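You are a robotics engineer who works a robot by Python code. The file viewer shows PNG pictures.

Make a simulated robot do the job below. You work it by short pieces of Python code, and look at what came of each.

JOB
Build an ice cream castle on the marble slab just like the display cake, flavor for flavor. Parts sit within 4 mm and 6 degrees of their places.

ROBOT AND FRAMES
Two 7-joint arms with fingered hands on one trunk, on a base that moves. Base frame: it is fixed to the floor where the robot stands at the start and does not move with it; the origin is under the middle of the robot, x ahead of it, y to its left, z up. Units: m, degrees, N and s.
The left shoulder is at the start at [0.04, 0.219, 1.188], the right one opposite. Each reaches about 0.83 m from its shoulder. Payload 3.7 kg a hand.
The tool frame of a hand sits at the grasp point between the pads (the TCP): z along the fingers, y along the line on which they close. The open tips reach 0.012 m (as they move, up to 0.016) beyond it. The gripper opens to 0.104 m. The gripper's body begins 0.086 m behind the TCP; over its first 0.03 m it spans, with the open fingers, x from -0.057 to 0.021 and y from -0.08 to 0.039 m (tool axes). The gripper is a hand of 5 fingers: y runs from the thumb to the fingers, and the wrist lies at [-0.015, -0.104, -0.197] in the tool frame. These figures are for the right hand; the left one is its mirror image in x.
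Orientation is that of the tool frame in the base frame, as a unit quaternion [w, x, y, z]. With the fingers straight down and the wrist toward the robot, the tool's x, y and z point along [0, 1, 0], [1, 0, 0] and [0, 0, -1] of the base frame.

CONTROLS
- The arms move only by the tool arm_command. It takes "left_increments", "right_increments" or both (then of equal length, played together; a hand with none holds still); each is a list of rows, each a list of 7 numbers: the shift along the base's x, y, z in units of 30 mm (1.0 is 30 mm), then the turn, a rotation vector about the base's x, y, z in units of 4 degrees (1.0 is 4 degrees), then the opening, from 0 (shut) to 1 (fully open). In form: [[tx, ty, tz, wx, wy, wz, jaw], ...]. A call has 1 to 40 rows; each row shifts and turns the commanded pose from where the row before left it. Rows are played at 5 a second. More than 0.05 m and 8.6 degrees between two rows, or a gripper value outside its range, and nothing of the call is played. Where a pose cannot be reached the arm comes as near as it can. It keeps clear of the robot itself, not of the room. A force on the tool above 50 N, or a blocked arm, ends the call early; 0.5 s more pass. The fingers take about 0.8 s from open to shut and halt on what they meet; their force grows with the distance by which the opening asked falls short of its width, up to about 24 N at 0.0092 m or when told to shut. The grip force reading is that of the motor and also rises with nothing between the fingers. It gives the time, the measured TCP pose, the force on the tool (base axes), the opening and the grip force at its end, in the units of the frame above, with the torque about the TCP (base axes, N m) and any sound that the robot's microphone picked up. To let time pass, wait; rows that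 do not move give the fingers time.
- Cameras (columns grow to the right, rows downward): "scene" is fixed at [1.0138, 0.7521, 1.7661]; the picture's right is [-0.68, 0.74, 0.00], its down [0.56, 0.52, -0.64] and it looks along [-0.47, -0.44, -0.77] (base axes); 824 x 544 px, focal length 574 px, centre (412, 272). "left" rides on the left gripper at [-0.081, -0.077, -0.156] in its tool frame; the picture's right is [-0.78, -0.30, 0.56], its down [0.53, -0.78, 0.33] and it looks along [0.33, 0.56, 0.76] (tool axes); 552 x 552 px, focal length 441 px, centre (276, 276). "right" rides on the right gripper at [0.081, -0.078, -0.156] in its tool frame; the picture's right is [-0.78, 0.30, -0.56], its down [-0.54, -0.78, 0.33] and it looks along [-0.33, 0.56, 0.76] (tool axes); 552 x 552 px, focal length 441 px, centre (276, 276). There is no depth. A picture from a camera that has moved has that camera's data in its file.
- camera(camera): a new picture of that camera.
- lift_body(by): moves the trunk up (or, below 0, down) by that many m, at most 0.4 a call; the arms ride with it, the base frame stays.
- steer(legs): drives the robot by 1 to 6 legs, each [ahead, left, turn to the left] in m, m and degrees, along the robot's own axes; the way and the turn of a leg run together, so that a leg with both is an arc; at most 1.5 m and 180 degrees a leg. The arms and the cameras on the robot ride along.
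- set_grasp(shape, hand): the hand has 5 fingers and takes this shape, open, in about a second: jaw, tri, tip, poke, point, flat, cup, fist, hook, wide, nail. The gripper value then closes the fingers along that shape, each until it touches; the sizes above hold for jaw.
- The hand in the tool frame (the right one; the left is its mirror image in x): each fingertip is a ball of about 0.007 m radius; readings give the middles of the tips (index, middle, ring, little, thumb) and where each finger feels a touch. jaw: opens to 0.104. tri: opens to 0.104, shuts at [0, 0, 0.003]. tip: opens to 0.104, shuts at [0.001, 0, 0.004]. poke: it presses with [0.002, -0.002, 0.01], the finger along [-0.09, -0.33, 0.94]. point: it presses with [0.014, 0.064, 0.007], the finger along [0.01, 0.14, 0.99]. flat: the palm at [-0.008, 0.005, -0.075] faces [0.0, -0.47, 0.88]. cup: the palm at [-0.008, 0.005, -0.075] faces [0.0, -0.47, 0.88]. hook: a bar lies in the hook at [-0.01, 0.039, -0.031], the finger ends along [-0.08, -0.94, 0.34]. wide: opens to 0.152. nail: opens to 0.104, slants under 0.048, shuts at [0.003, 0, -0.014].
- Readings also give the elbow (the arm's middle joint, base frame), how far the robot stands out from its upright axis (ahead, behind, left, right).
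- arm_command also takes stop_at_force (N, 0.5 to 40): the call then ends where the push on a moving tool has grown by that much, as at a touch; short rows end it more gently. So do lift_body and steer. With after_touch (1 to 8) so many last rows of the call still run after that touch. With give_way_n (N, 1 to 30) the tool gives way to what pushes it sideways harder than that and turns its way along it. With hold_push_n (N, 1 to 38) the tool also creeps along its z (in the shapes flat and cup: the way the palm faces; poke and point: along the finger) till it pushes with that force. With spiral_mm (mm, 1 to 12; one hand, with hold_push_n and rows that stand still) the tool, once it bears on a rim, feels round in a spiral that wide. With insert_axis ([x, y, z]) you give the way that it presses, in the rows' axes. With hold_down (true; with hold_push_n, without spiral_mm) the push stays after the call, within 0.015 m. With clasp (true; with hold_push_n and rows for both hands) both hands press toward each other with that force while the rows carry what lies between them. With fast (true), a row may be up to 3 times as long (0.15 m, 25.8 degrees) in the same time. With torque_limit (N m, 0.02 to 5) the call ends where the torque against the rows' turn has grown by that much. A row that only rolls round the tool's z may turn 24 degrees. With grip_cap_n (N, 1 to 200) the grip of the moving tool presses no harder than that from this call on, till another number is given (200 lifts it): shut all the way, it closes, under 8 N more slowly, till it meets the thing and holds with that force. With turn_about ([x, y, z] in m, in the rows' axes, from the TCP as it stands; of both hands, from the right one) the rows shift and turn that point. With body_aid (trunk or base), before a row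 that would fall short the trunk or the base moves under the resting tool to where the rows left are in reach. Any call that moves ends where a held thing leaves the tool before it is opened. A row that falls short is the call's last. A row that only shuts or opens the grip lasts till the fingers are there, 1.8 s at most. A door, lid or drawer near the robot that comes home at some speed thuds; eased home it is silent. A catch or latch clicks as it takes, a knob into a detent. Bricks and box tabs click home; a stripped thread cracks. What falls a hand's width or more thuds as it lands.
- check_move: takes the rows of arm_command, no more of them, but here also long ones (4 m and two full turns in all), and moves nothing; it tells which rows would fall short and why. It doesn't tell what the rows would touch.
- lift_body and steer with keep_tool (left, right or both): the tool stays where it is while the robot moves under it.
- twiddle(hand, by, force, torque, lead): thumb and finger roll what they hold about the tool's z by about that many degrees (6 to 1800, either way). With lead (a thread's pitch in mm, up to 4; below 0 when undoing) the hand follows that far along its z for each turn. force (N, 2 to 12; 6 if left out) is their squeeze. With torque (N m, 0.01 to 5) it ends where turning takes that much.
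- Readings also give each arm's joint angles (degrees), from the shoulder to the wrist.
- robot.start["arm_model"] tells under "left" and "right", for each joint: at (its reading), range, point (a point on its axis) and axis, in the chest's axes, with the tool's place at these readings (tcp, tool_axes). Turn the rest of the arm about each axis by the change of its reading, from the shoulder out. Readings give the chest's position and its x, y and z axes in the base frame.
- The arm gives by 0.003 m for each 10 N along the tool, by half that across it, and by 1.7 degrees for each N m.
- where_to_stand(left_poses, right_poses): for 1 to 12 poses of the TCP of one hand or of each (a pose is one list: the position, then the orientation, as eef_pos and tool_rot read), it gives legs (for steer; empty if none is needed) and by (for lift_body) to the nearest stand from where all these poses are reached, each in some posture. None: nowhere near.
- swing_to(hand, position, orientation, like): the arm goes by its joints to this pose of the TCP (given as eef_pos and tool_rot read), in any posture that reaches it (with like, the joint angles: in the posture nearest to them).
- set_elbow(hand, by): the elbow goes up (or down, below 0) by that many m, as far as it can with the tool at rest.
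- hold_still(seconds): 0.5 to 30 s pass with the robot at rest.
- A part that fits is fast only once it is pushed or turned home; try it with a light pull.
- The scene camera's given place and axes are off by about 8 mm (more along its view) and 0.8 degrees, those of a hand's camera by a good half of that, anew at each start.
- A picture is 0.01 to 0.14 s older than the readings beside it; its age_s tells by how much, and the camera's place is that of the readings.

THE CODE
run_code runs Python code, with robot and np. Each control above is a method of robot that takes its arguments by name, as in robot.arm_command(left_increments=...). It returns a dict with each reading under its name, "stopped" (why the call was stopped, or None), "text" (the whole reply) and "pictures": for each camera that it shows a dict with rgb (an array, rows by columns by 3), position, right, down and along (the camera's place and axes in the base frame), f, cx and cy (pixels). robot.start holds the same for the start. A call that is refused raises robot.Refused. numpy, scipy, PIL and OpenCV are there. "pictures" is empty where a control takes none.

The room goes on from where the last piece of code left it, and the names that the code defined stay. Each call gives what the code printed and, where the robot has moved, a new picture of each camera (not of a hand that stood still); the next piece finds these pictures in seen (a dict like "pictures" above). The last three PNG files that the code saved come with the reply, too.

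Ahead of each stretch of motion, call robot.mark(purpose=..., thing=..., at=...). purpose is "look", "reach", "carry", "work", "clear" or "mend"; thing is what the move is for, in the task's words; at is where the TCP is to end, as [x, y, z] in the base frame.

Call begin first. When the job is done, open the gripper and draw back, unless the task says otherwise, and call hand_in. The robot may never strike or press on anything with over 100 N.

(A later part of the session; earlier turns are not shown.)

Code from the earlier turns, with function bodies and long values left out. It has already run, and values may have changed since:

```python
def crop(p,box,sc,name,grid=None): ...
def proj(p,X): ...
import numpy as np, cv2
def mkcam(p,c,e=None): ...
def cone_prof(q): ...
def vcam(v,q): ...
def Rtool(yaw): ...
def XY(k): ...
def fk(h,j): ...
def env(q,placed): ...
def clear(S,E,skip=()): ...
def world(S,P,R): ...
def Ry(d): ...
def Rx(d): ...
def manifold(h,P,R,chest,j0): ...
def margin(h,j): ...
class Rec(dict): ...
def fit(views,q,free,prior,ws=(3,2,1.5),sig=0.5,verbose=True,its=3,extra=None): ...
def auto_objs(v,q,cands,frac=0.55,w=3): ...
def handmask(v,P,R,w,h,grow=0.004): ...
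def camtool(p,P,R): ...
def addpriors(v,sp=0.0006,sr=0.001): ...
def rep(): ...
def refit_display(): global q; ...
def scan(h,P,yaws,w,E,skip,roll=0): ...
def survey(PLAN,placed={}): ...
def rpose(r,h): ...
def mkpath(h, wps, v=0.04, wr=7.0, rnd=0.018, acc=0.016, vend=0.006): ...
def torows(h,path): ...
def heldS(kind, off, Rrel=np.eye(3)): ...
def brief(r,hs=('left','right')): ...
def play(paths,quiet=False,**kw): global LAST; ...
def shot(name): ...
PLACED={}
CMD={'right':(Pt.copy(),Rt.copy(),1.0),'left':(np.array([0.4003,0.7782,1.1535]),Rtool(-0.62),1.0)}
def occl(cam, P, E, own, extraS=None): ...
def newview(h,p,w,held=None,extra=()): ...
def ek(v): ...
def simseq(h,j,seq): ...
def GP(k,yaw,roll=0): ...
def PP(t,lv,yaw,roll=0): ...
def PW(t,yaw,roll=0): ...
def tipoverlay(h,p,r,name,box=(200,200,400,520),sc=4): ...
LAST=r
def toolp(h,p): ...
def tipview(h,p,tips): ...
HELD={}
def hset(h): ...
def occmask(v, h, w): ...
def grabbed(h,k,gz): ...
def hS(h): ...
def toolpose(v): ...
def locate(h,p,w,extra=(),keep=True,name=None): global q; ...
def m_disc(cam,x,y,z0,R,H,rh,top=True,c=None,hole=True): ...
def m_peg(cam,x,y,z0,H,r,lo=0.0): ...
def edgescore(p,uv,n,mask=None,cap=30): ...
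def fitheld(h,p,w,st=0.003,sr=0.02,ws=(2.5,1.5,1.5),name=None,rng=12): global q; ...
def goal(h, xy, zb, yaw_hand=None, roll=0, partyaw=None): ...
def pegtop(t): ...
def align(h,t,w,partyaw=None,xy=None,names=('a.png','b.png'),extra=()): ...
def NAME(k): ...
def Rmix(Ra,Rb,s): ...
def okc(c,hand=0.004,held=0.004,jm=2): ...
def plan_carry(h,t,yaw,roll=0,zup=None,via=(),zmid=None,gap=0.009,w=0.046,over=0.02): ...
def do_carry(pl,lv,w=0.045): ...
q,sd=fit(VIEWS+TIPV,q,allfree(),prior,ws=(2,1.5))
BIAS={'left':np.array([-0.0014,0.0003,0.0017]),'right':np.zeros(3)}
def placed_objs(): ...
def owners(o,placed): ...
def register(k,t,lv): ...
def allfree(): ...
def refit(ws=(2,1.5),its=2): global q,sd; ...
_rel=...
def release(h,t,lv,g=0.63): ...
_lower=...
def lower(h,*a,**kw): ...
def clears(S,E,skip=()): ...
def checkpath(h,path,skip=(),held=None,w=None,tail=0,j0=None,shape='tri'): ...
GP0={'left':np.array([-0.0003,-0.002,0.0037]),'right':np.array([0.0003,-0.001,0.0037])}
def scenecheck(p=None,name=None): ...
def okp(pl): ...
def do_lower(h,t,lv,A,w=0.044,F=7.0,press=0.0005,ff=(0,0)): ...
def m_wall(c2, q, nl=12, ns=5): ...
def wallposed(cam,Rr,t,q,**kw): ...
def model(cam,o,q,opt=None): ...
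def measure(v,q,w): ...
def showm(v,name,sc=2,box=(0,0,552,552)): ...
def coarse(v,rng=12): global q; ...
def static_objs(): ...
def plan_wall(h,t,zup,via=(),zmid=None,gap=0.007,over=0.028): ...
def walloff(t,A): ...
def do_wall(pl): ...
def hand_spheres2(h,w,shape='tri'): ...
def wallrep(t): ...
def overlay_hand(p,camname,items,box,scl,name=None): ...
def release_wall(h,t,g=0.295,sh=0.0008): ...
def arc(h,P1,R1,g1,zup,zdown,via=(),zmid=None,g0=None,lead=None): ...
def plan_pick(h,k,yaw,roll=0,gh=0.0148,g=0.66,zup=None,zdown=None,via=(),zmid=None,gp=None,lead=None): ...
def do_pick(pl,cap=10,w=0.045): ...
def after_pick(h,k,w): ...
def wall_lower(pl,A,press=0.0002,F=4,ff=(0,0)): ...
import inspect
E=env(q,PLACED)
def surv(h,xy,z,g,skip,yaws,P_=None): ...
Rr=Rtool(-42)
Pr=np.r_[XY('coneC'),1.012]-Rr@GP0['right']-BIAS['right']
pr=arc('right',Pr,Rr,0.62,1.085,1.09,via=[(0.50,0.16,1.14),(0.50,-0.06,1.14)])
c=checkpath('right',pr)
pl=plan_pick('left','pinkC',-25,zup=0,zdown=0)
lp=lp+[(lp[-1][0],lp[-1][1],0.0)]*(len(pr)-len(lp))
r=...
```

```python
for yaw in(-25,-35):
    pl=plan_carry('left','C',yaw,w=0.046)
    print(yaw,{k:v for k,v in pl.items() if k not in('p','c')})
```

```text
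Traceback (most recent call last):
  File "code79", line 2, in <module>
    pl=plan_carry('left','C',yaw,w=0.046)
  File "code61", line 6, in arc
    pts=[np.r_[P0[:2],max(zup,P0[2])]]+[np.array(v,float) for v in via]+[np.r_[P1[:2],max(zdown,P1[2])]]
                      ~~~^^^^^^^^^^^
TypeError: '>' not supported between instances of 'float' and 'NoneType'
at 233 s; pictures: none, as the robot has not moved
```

```python
for yaw in(-25,):
    pl=plan_carry('left','C',yaw,zup=1.0,zmid=1.075,w=0.046)
    print(yaw,{k:v for k,v in pl.items() if k not in('p','c')})
    print(np.round([p[0] for p in pl['p']],3))
```

```text
check left 13 rows; hand: pegC 27@12,coneE 43@0,vanB 57@12; arm: coneE 135@0; held: pegC 11@12,coneE 41@0; other: right 318@0; jmargin 20 elbow [0.38 0.63 1.19] j [89, 29, -72, 105, 65, -83, 49]
-25 {'h': 'left', 't': 'C'}
[[0.469 0.591 0.942]
 [0.469 0.591 0.97 ]
 [0.471 0.582 1.003]
 [0.481 0.549 1.022]
 [0.49  0.515 1.039]
 [0.5   0.481 1.057]
 [0.51  0.447 1.073]
 [0.52  0.41  1.08 ]
 [0.531 0.372 1.085]
 [0.541 0.334 1.091]
 [0.549 0.307 1.092]
 [0.551 0.301 1.081]
 [0.551 0.3   1.076]]
at 233 s; pictures: none, as the robot has not moved
```

```python
A=do_carry(pl,3,w=0.045)
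```

```text
left t 236.4 pos [0.5491 0.3007 1.076 ] err mm [-1.9  0.3  0.3] rot err [0.2 0.  0.1] F [0.4, -1.0, -0.3] open 0.0421 grip 9.8 elb [0.38 0.63 1.2 ] j [91, 30, -75, 107, 66, -82, 52]
  | left_touch: [[-0.0078, 0.0233, 0.0045], [0.0066, 0.0231, 0.0035], -, -, [-0.0006, -0.027, 0.0026]]
  | left joints allow a turn about the tool's z of: [130.0, -150.0]
held disc t mm [-0.38 -0.56 17.17] moved [0.03 0.16 0.15] tilt(world xy) deg [-0.09  0.08] n 80 med 0.16 sd [ 0.11  0.18  0.25  4.8   3.85 20.  ]
view lv61 n 642 med 0.2 tool-cmd mm [-2.65 -0.24 -0.26] rot [0.18 0.02 0.24] tool-read [-0.7 -0.6 -0.6] sd [0.14 0.14 0.11 0.46 0.53 0.2 ]
bottom [0.5477 0.3001 1.0582] off mm [-1.98  0.29] tilt [-0.07 -0.1 ] yaw 0.24
at 236 s; pictures: scene, left, a.png, b.png
```

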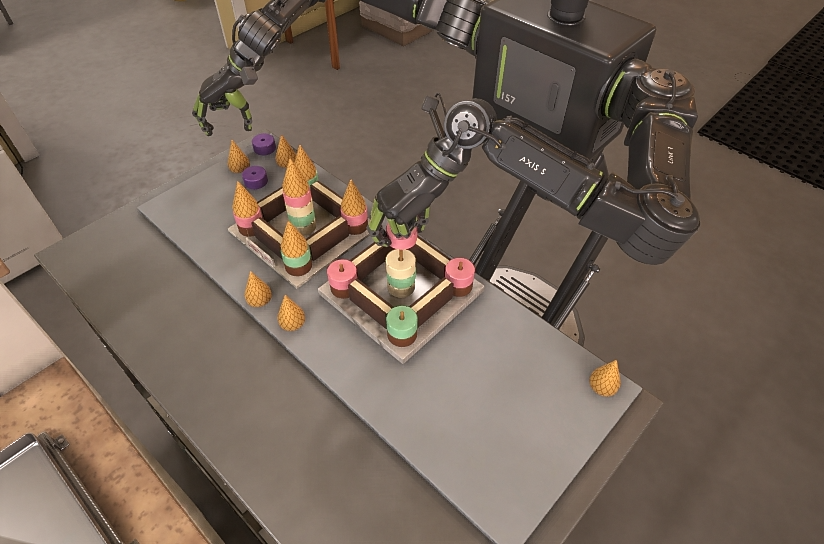

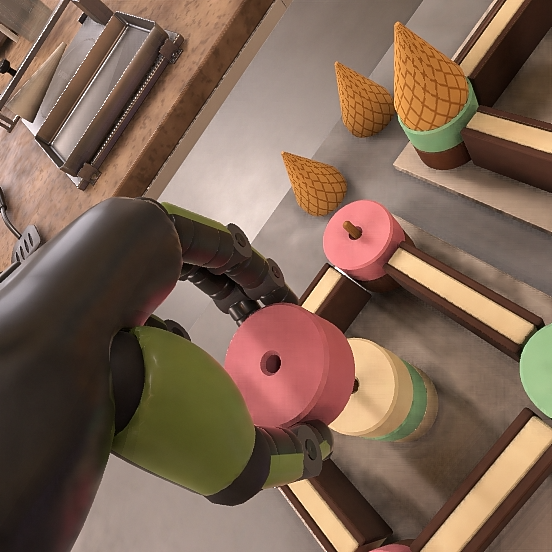

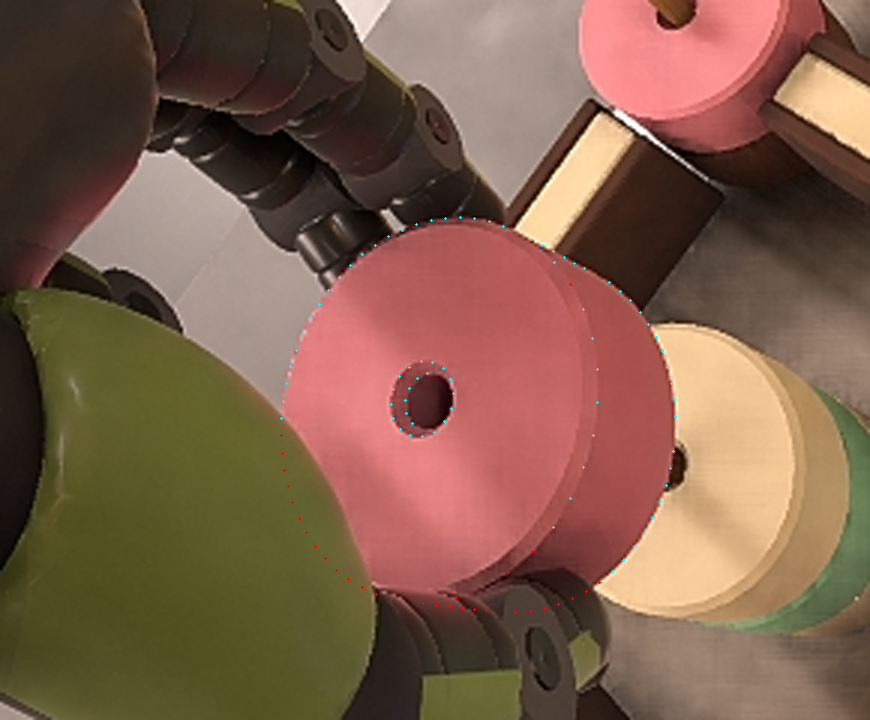

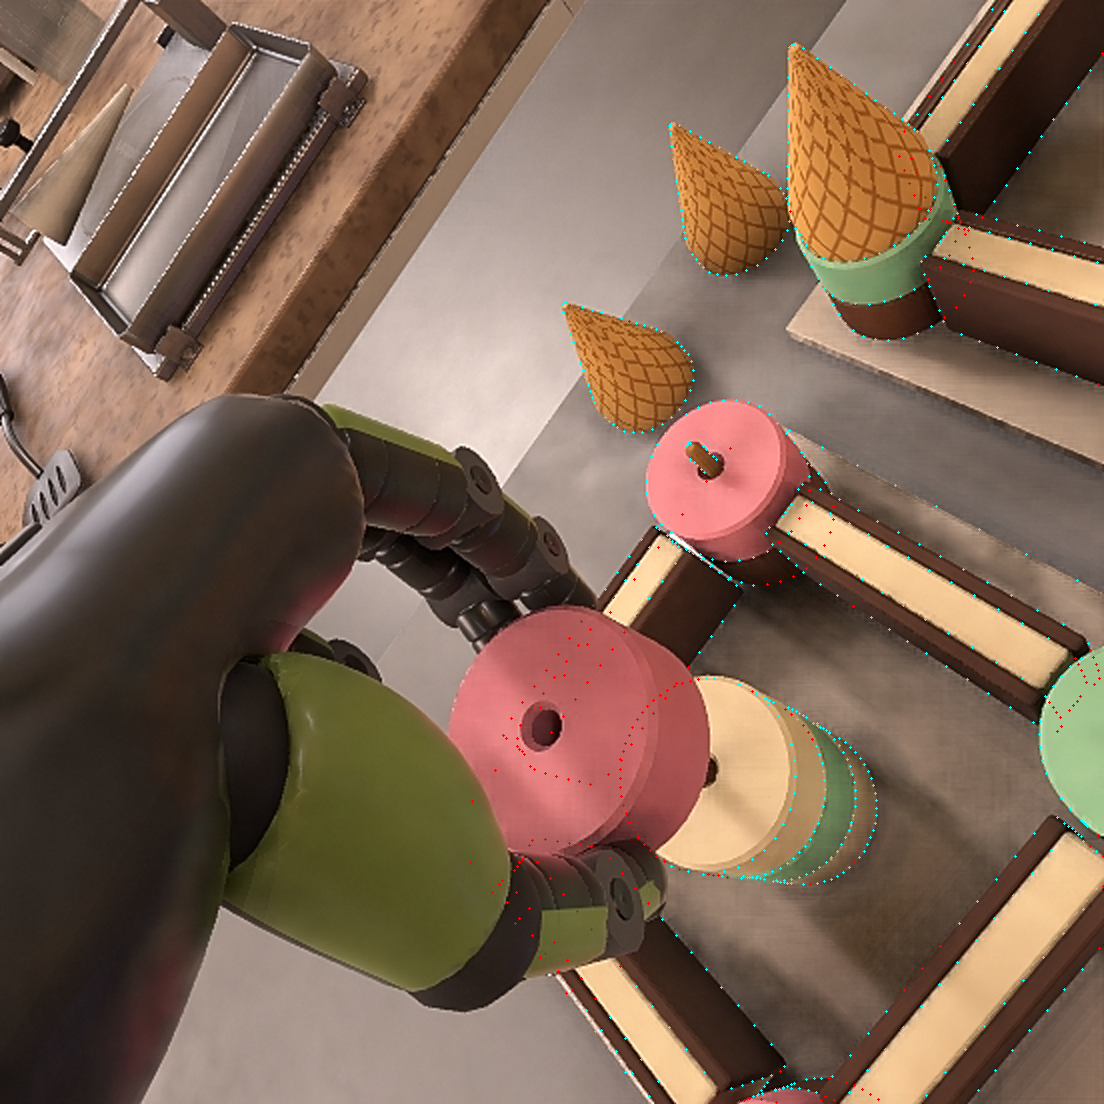

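```python
A=do_lower('left','C',3,A,w=0.044,F=7,press=0.0002)
```

```text
left t 239.4 pos [0.5508 0.3    1.025 ] err mm [-2.2 -0.1  1. ] rot err [ 0.3 -0.   0.2] F [0.6, 0.8, 0.3] open 0.0423 grip 10.0 elb [0.38 0.63 1.17] j [86, 31, -78, 108, 60, -78, 53]
  | left_touch: [[-0.0087, 0.0227, 0.004], [0.0071, 0.0236, 0.0044], -, -, [-0.0009, -0.0268, 0.0029]]
  | left joints allow a turn about the tool's z of: [150.0, -160.0]
held disc t mm [-0.29 -0.71 17.04] moved [ 0.09 -0.15 -0.13] tilt(world xy) deg [0.3  0.13] n 74 med 0.14 sd [ 0.12  0.19  0.25  4.91  3.75 20.  ]
view lv62 n 584 med 0.2 tool-cmd mm [-2.29 -0.25 -0.15] rot [ 0.32 -0.02  0.27] tool-read [-0.1 -0.1 -1.2] sd [0.11 0.11 0.1  0.43 0.51 0.19]
bottom [0.5499 0.3    1.0068] off mm [0.28 0.18] tilt [ 0.28 -0.18] yaw 0.27
gap under part mm 0.04
at 239 s; pictures: scene, left, a.png, b.png
```

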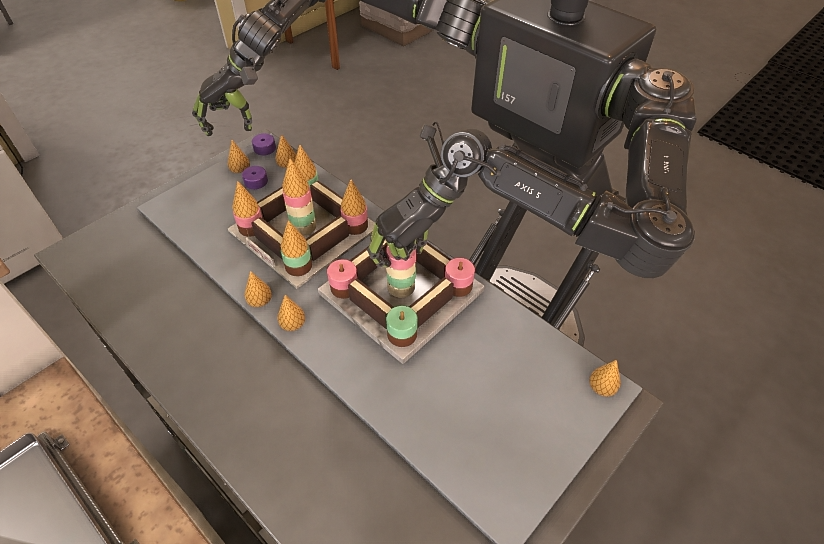

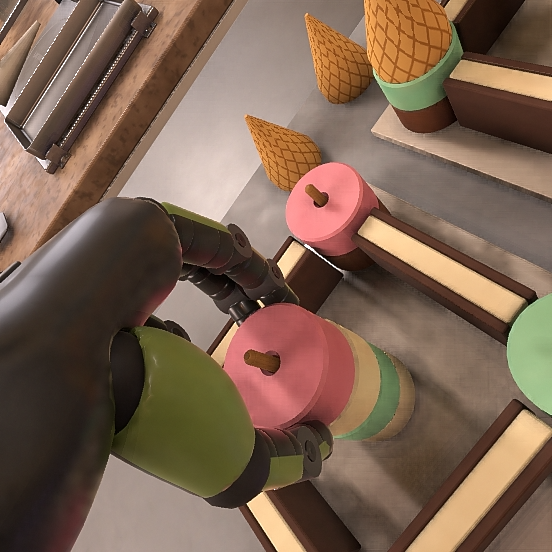

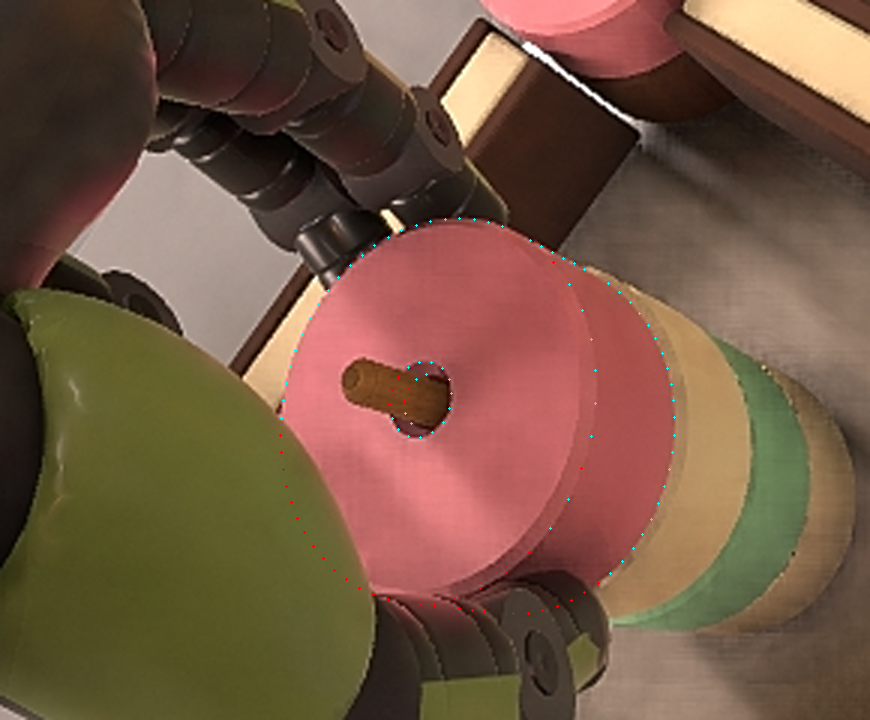

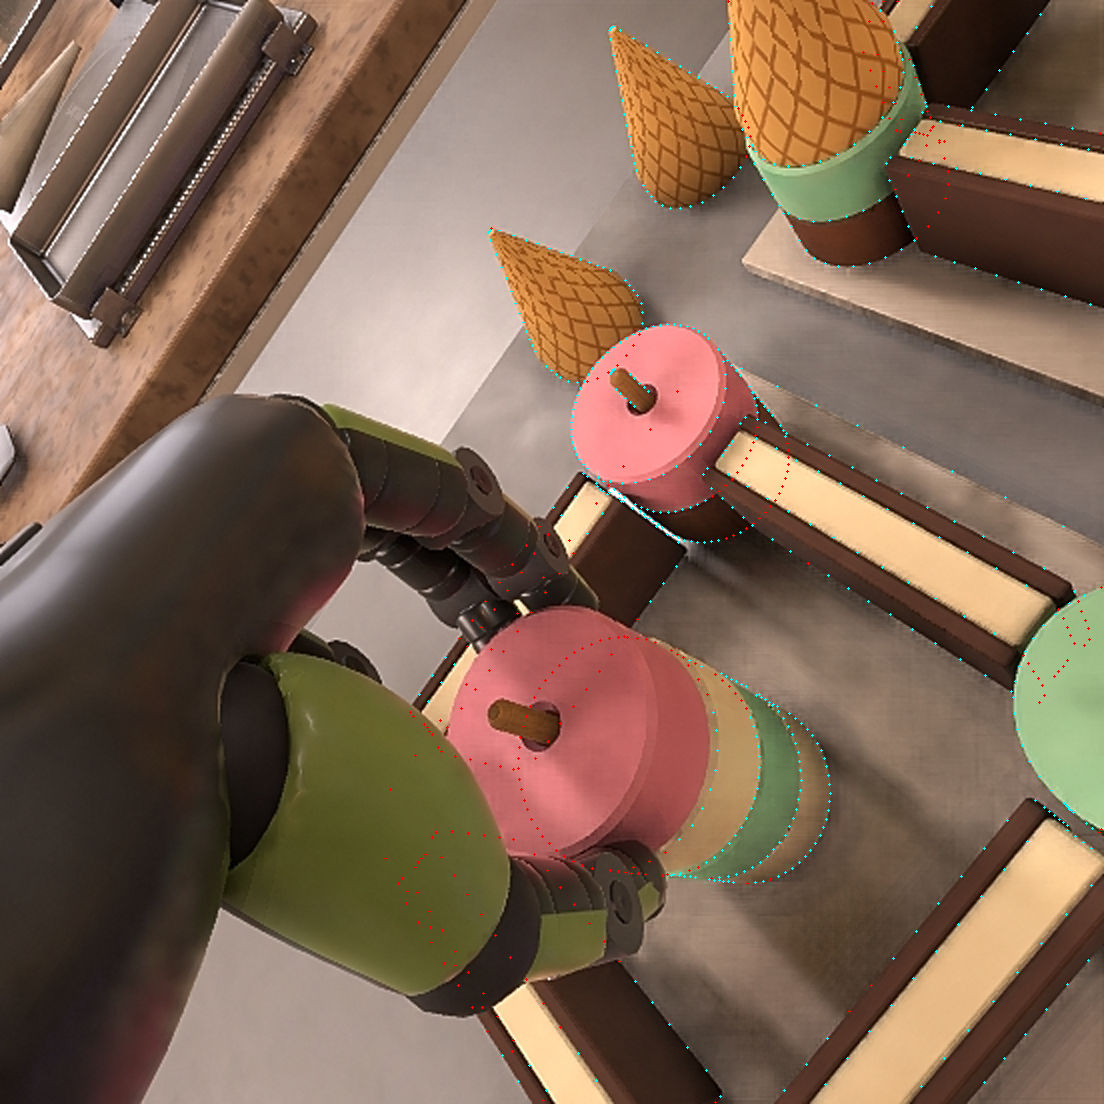

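```python
release('left','C',3,0.64)
v,P,R=locate('right',shot('right'),0.064,name='b.png')
refit()
for k in('coneA','coneB','coneC','coneD','coneE'): print(k,np.round(XY(k),4))
print({k:round(float(q[k]),4) for k in q if k.startswith('cr') or k=='cH'})
print('right true',P,'cmd',CMD['right'][0])
```

```text
released pinkC 0.0691 [-0.3, 0.8, 0.3] t 240.7
view rv63 n 163 med 0.2 tool-cmd mm [-0.56 -1.5  -0.1 ] rot [-0.23  0.02  0.23] tool-read [ 0.3 -1.1 -0.3] sd [0.27 0.27 0.19 1.14 1.06 0.62]
fit n 19839 med px 0.162
slab [ 0.5496  0.2998  0.9288 -0.0186  0.0751  0.911 ] took 18.3
coneA [0.7296 0.1959]
coneB [0.7372 0.1098]
coneC [ 0.533  -0.2225]
coneD [ 0.4488 -0.1559]
coneE [0.4596 0.6801]
{'cH': 0.072, 'cr0': 0.024, 'cr1': 0.0241, 'cr2': 0.0204, 'cr3': 0.0149, 'cr4': 0.0082, 'cr5': 0.0014}
right true [ 0.5321 -0.2251  1.0158] cmd [ 0.5327 -0.2236  1.0159]
at 241 s; pictures: scene, left, b.png
```

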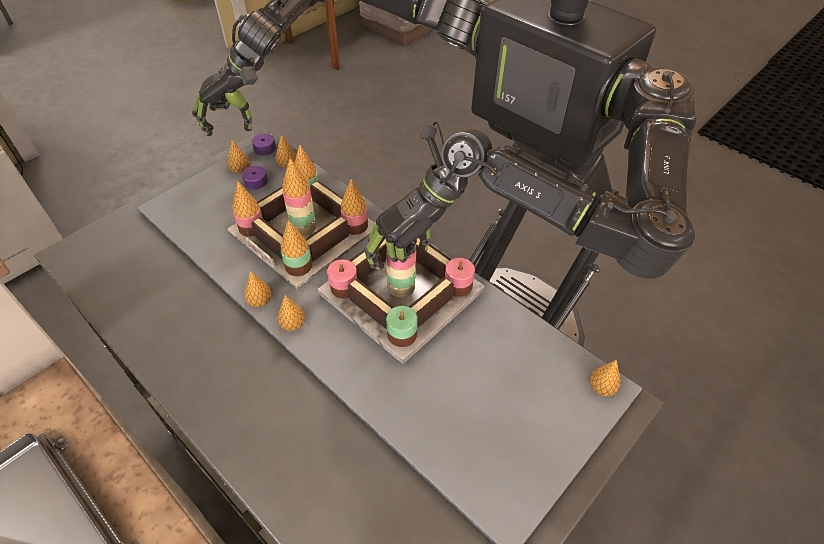

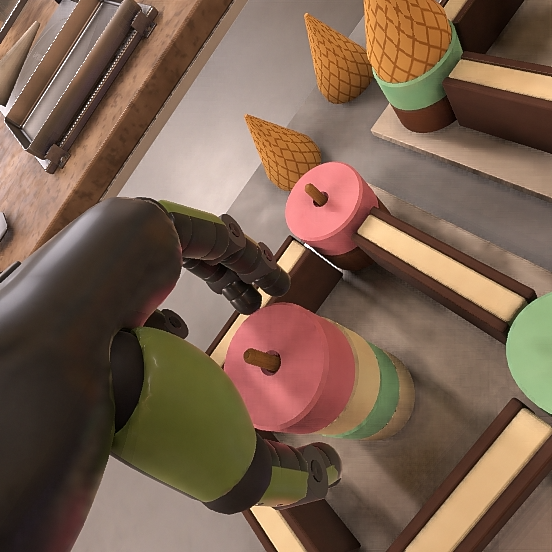

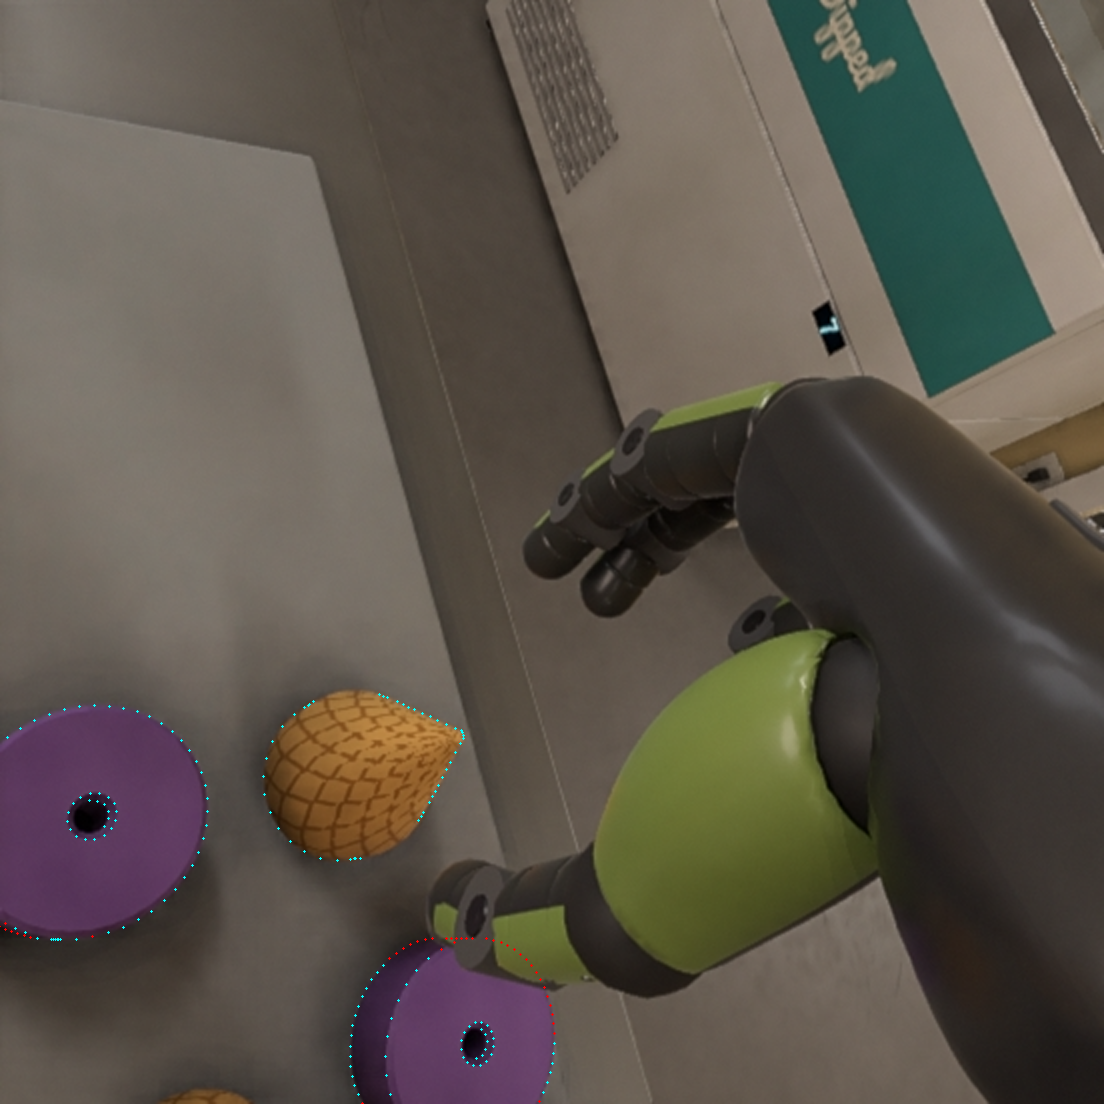

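```python
BIAS['right']=0.3*BIAS['right']+0.7*(P-CMD['right'][0]); print(BIAS)
for yaw in(-35,-25):
    pl=plan_pick('left','coneA',yaw,gh=0.0098,g=0.63,zup=1.08,zdown=1.03,zmid=1.085); print(yaw,okp(pl))
print(np.round([p[0] for p in pl['p']],3))
# closed-hand clearance to the cone's body (without the tips)
E=env(q,PLACED); R=Rtool(-25); Pp=np.r_[XY('coneA'),q['zt']+0.0098]-R@GP0['left']
S=world(hand_spheres2('left',0.046),Pp,R); print(type(S),np.shape(S), np.shape(E['coneA']) if not isinstance(E['coneA'],(tuple,dict,list)) else E['coneA'])
```

```text
{'left': array([-0.0005, -0.0005, -0.0007]), 'right': array([-0.0002, -0.0012, -0.0001])}
check left 13 rows; hand: pinkC 4@0,vanB 13@0,pegC 18@0; arm: pegC 36@12; other: right 240@8; jmargin 11 elbow [0.4  0.41 1.14] j [81, -12, -75, 21, 73, -50, -4]
own part clr 6.5 | every row is in reach
-35 True
check left 13 rows; hand: pinkC 4@0,vanB 13@0,pegC 18@0; arm: pegC 34@12; other: right 223@8; jmargin 13 elbow [0.4  0.41 1.14] j [81, -10, -79, 28, 65, -51, 15]
own part clr 6.5 | every row is in reach
-25 True
[[0.553 0.3   1.036]
 [0.553 0.3   1.062]
 [0.569 0.291 1.081]
 [0.601 0.273 1.083]
 [0.632 0.255 1.084]
 [0.661 0.238 1.074]
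 [0.689 0.221 1.056]
 [0.717 0.205 1.039]
 [0.732 0.197 1.013]
 [0.732 0.197 0.977]
 [0.732 0.197 0.948]
 [0.732 0.197 0.931]
 [0.732 0.197 0.925]]
<class 'numpy.ndarray'> (93, 4) ('cone', np.float64(0.7295743675018717), np.float64(0.195929160475262), np.float64(0.9110142113234585))
at 241 s; pictures: scene
```

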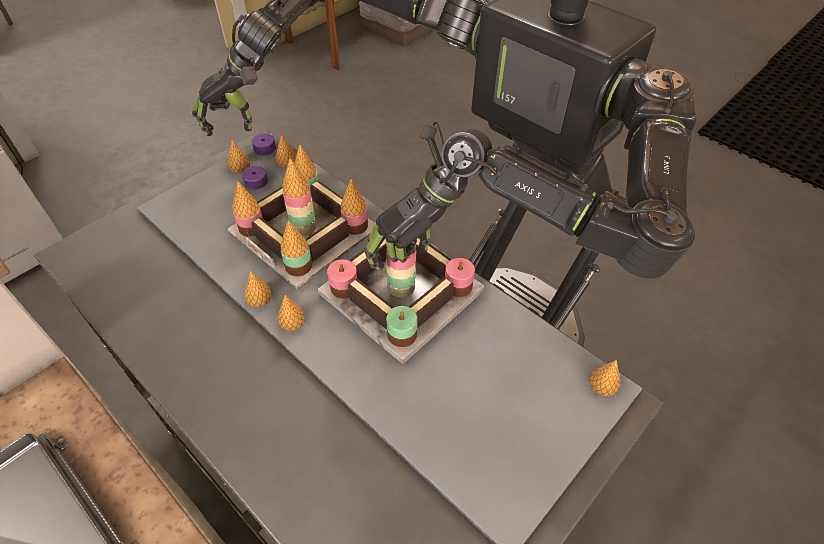

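```python
d=[(round(clear(S[i:i+1],{'coneA':E['coneA']})[0]*1000,1),np.round(R.T@(S[i,:3]-Pp),3).tolist(),round(S[i,3],4)) for i in range(len(S))]
d.sort(key=lambda x:x[0]); 
for x in d[:16]: print(x)
print(LAST['left_fingertips'])
```

```text
(np.float64(-3.0), [-0.0, -0.031, 0.003], np.float64(0.0085))
(np.float64(0.9), [-0.0, -0.034, -0.002], np.float64(0.0088))
(np.float64(1.5), [-0.009, 0.03, 0.004], np.float64(0.0075))
(np.float64(2.0), [0.009, 0.03, 0.004], np.float64(0.0075))
(np.float64(5.0), [-0.009, 0.033, -0.001], np.float64(0.0081))
(np.float64(5.0), [-0.001, -0.037, -0.006], np.float64(0.0092))
(np.float64(6.0), [0.009, 0.033, -0.001], np.float64(0.0081))
(np.float64(6.9), [0.026, 0.005, -0.033], np.float64(0.01))
(np.float64(6.9), [0.026, 0.005, -0.033], np.float64(0.01))
(np.float64(9.1), [-0.001, -0.04, -0.011], np.float64(0.0095))
(np.float64(9.3), [-0.009, 0.036, -0.006], np.float64(0.0088))
(np.float64(10.4), [0.026, -0.001, -0.042], np.float64(0.009))
(np.float64(10.7), [0.009, 0.037, -0.006], np.float64(0.0088))
(np.float64(13.2), [-0.001, -0.043, -0.016], np.float64(0.0098))
(np.float64(13.2), [-0.001, -0.043, -0.016], np.float64(0.0098))
(np.float64(13.6), [0.027, 0.019, -0.036], np.float64(0.0105))
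[[-0.0088, 0.0396, 0.0047], [0.0087, 0.0406, 0.0041], [0.0247, -0.007, -0.0569], [0.0372, -0.0071, -0.0641], [0.0, -0.0408, 0.0033]]
at 241 s; pictures: none, as the robot has not moved
```

```python
do_pick(pl,cap=10,w=0.041)
```

```text
left t 245.9 pos [0.7309 0.1954 0.9252] err mm [-1.4 -1.1  0. ] rot err [0.2 0.1 0.3] F [0.1, -0.7, -0.2] open 0.0367 grip 9.8 elb [0.4  0.42 1.14] j [81, -8, -81, 31, 66, -52, 18]
  | left_touch: [[-0.0083, 0.0187, 0.0038], [0.0065, 0.0199, 0.0037], -, -, [-0.0017, -0.0256, 0.0026]]
  | left joints allow a turn about the tool's z of: [10.0, -30.0]
view lv64 n 64 med 0.22 tool-cmd mm [-1.05 -1.02 -0.1 ] rot [0.14 0.12 0.27] tool-read [ 0.4  0.1 -0.1] sd [0.13 0.16 0.19 1.07 0.93 0.71]
held cone t mm [ 0.9   1.17 16.98] moved [1.23 2.87 2.89] tilt(world xy) deg [ 0.27 -0.47] n 30 med 0.3 sd [ 0.24  0.37  0.74  4.6   6.2  20.  ]
bottom world [0.7327 0.1959 0.9081] was [0.7296 0.1959] 0.911
at 246 s; pictures: scene, left, a.png
```

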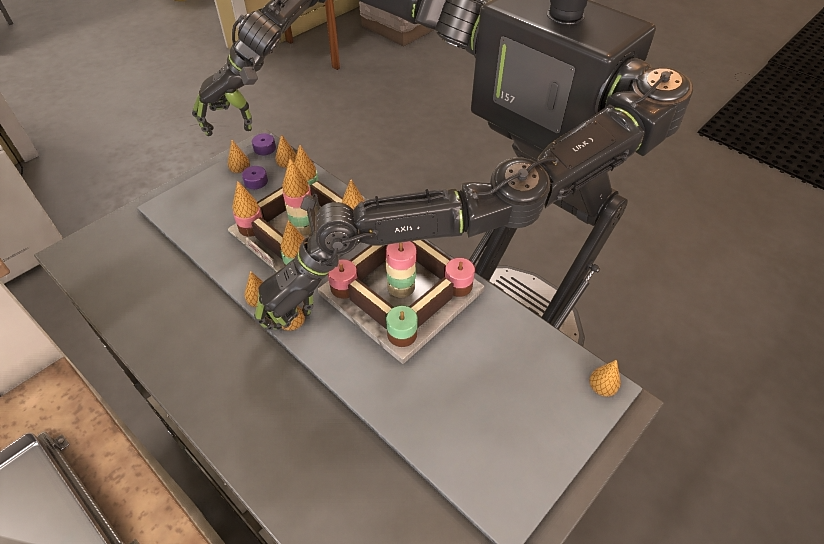

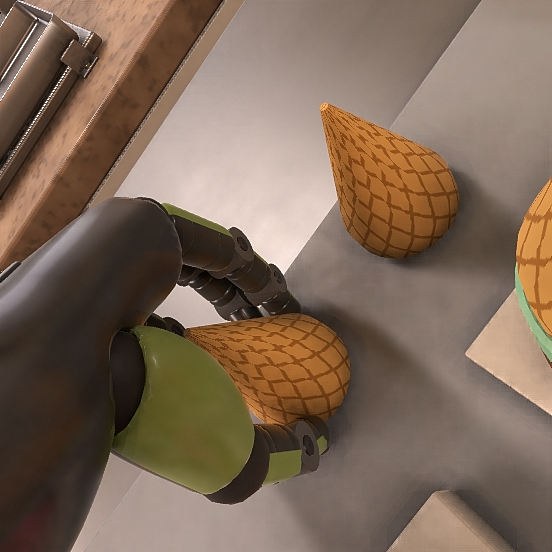

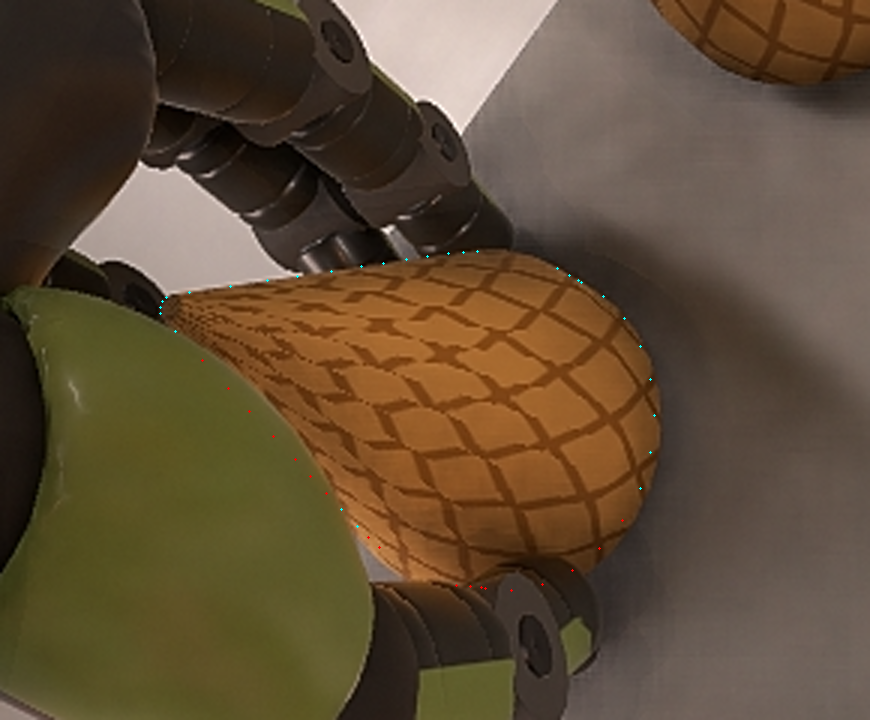

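```python
import types
fs={k:v for k,v in globals().items() if isinstance(v,types.FunctionType)}
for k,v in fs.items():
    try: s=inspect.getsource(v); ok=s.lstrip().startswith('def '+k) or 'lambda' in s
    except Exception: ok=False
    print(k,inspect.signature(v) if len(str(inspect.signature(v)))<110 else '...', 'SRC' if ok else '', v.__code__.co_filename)
print(HELD)
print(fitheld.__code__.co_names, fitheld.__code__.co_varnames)
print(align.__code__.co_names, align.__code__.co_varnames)
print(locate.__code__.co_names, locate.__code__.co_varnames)
```

```text
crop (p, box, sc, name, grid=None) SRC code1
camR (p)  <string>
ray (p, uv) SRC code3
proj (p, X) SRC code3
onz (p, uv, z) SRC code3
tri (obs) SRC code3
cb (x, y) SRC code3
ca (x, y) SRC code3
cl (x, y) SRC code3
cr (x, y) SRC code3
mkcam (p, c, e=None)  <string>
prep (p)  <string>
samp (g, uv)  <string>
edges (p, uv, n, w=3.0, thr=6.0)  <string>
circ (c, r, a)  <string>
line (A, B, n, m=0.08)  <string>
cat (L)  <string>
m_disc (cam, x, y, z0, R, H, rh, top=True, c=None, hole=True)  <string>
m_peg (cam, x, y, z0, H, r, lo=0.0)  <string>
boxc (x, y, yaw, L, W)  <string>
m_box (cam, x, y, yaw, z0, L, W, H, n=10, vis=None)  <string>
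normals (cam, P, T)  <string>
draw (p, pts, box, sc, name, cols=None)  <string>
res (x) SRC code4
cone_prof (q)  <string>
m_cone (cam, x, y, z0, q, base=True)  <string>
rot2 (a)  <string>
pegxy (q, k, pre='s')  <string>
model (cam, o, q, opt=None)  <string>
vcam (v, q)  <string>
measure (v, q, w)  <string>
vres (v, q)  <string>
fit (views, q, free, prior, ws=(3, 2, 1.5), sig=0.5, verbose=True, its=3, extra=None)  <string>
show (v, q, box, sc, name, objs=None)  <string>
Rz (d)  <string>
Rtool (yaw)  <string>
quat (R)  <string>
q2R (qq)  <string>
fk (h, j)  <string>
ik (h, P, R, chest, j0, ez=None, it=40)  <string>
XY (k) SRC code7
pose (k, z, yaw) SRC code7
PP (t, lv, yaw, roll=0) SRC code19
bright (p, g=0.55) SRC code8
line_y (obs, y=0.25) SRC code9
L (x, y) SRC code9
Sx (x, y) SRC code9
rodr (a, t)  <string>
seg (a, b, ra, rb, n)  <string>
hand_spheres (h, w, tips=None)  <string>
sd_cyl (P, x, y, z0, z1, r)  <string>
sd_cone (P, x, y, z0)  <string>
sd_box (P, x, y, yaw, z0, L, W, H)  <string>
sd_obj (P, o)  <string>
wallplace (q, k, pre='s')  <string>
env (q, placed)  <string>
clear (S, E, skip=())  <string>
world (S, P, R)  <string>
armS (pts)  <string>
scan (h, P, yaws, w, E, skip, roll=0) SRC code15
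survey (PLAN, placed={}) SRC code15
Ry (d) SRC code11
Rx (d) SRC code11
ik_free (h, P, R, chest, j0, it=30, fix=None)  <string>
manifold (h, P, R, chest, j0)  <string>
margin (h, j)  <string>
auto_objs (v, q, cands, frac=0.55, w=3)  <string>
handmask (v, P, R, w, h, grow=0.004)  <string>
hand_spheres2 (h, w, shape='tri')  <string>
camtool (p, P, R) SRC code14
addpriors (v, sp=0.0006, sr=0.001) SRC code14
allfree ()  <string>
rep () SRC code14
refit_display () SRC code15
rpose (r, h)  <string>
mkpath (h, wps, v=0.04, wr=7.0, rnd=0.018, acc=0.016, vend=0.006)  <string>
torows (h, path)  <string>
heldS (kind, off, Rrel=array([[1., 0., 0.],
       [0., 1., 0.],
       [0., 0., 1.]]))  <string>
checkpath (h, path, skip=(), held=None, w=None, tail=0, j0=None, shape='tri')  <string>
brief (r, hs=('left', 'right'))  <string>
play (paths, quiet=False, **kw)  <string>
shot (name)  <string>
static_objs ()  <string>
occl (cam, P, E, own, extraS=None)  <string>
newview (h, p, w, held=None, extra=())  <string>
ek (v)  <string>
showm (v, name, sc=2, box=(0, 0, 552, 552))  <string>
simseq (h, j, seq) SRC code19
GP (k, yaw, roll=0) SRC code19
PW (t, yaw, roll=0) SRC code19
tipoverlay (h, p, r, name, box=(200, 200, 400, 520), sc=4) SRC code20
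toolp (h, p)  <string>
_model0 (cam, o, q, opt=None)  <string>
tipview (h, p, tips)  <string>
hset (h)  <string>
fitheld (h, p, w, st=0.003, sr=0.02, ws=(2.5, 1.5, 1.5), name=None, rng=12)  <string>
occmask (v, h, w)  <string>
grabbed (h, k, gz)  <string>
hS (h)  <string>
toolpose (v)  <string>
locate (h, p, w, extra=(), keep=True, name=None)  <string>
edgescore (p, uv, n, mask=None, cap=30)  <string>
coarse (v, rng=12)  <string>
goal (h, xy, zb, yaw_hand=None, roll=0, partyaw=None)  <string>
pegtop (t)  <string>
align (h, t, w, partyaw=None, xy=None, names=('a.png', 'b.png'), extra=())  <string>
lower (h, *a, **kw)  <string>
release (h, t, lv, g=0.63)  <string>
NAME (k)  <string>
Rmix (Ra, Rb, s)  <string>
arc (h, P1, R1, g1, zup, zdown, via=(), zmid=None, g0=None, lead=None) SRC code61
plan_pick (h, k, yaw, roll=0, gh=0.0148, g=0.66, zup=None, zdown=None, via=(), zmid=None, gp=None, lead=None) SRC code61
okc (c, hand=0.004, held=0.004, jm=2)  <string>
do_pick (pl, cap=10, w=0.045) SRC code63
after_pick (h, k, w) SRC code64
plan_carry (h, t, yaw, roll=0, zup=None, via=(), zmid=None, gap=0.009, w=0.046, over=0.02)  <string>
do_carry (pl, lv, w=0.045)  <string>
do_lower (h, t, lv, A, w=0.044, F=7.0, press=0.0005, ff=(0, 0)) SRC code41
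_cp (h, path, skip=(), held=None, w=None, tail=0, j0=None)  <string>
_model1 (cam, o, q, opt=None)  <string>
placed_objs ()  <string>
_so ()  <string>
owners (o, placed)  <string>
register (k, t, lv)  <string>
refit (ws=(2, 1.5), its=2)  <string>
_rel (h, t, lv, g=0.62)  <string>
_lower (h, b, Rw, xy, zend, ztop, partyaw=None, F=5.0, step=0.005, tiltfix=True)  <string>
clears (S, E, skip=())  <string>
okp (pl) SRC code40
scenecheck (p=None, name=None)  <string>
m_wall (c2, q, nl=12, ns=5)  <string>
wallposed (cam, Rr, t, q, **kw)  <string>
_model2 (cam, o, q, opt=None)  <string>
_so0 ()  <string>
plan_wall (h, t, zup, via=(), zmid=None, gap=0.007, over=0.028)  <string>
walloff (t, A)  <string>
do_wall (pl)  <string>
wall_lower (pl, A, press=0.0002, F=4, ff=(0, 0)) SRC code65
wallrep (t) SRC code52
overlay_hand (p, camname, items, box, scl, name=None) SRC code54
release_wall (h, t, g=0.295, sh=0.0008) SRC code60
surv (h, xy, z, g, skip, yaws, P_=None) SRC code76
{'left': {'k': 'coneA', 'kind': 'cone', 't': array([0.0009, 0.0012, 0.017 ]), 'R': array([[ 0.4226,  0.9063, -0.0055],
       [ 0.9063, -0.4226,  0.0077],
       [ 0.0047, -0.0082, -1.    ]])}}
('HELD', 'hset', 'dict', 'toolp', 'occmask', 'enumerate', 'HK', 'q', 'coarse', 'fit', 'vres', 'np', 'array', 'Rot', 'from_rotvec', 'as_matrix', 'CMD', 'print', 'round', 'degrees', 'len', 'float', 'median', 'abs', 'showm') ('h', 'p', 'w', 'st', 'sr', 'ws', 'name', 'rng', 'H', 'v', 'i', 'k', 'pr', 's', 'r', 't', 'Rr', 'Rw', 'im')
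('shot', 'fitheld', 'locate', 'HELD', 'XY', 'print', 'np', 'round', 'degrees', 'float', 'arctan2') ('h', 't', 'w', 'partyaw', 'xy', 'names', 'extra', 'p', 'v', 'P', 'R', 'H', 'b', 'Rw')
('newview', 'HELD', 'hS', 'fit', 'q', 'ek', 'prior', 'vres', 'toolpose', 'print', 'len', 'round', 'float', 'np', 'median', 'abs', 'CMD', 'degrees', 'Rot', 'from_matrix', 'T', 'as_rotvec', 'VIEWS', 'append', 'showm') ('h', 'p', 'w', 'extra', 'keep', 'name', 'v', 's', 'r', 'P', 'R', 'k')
at 246 s; pictures: none, as the robot has not moved
```

```python
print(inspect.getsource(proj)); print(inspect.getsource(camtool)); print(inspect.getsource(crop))
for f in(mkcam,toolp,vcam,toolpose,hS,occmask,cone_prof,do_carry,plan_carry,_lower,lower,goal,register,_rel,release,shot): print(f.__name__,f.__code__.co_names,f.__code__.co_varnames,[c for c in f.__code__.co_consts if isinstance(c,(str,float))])
p=shot('left'); tp=toolp('left',p); print({k:(v if k!='rgb' and np.size(v)<10 else '..') for k,v in tp.items()})
c=mkcam(tp,np.array([q['left%d'%i] for i in range(6)])); print(type(c),{k:(v if np.size(v)<10 else '..') for k,v in c.items()})
print(cone_prof(q))
```

```text
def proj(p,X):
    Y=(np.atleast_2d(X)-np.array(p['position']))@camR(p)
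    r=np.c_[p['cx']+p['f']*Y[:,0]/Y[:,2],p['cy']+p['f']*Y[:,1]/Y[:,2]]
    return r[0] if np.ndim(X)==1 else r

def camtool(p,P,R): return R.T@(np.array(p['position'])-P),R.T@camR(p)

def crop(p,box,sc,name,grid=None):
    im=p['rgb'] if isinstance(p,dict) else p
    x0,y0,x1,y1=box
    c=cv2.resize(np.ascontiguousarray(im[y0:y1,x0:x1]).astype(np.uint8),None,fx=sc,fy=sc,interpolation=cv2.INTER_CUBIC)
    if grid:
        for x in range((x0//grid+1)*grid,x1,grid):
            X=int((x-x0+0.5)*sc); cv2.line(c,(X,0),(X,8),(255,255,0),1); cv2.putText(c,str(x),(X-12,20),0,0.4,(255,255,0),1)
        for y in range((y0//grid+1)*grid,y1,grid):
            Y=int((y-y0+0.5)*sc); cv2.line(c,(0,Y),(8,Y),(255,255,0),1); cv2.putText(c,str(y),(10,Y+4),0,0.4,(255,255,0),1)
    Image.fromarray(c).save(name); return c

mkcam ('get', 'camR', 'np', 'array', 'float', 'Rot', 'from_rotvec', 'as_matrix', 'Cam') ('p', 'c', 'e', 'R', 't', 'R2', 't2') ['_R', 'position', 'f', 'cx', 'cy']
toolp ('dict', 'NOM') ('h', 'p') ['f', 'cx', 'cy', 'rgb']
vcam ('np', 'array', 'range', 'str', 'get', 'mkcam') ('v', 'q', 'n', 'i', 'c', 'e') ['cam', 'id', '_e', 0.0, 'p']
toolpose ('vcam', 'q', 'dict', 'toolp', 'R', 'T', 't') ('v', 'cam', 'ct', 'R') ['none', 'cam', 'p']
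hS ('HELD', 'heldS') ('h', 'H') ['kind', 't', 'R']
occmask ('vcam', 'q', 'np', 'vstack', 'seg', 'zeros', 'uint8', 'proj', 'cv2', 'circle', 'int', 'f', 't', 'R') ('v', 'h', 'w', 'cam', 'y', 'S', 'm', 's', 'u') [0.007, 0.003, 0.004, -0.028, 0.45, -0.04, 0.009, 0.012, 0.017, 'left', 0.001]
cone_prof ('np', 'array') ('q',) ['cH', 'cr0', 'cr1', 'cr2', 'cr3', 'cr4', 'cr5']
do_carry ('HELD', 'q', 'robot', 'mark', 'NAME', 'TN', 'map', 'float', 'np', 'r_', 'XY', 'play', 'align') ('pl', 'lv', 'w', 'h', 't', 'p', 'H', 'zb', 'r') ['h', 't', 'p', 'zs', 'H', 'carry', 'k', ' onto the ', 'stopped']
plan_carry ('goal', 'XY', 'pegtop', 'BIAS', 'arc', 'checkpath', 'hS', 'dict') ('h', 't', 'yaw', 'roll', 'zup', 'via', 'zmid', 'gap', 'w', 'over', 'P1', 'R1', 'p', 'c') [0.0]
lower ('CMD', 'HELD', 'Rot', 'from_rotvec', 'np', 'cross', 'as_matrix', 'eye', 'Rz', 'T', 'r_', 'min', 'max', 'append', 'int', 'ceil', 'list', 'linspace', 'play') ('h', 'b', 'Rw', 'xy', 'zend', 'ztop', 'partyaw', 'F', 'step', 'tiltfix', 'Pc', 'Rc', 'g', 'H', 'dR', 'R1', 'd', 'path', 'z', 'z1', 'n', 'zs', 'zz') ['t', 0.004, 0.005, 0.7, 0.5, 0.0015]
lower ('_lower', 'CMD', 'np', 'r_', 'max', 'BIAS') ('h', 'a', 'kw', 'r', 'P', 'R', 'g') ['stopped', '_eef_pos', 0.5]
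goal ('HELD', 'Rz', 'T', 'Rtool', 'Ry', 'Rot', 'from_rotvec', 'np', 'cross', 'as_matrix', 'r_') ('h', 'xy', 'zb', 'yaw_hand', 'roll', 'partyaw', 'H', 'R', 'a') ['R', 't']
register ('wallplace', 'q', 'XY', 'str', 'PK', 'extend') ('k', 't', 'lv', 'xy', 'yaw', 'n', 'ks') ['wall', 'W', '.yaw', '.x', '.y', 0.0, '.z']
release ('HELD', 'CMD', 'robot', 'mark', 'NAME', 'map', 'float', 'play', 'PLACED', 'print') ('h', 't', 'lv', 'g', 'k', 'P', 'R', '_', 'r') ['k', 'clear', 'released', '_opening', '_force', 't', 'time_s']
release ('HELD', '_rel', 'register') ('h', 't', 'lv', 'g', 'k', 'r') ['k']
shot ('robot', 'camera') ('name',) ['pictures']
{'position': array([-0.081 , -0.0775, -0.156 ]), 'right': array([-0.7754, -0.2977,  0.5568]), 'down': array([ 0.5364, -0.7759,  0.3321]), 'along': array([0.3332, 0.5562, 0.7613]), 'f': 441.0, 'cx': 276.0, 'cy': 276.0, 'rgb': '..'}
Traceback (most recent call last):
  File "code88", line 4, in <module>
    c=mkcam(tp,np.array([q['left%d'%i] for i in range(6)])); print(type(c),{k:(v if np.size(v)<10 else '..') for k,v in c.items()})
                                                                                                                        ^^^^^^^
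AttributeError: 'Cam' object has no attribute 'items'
at 246 s; pictures: none, as the robot has not moved
```

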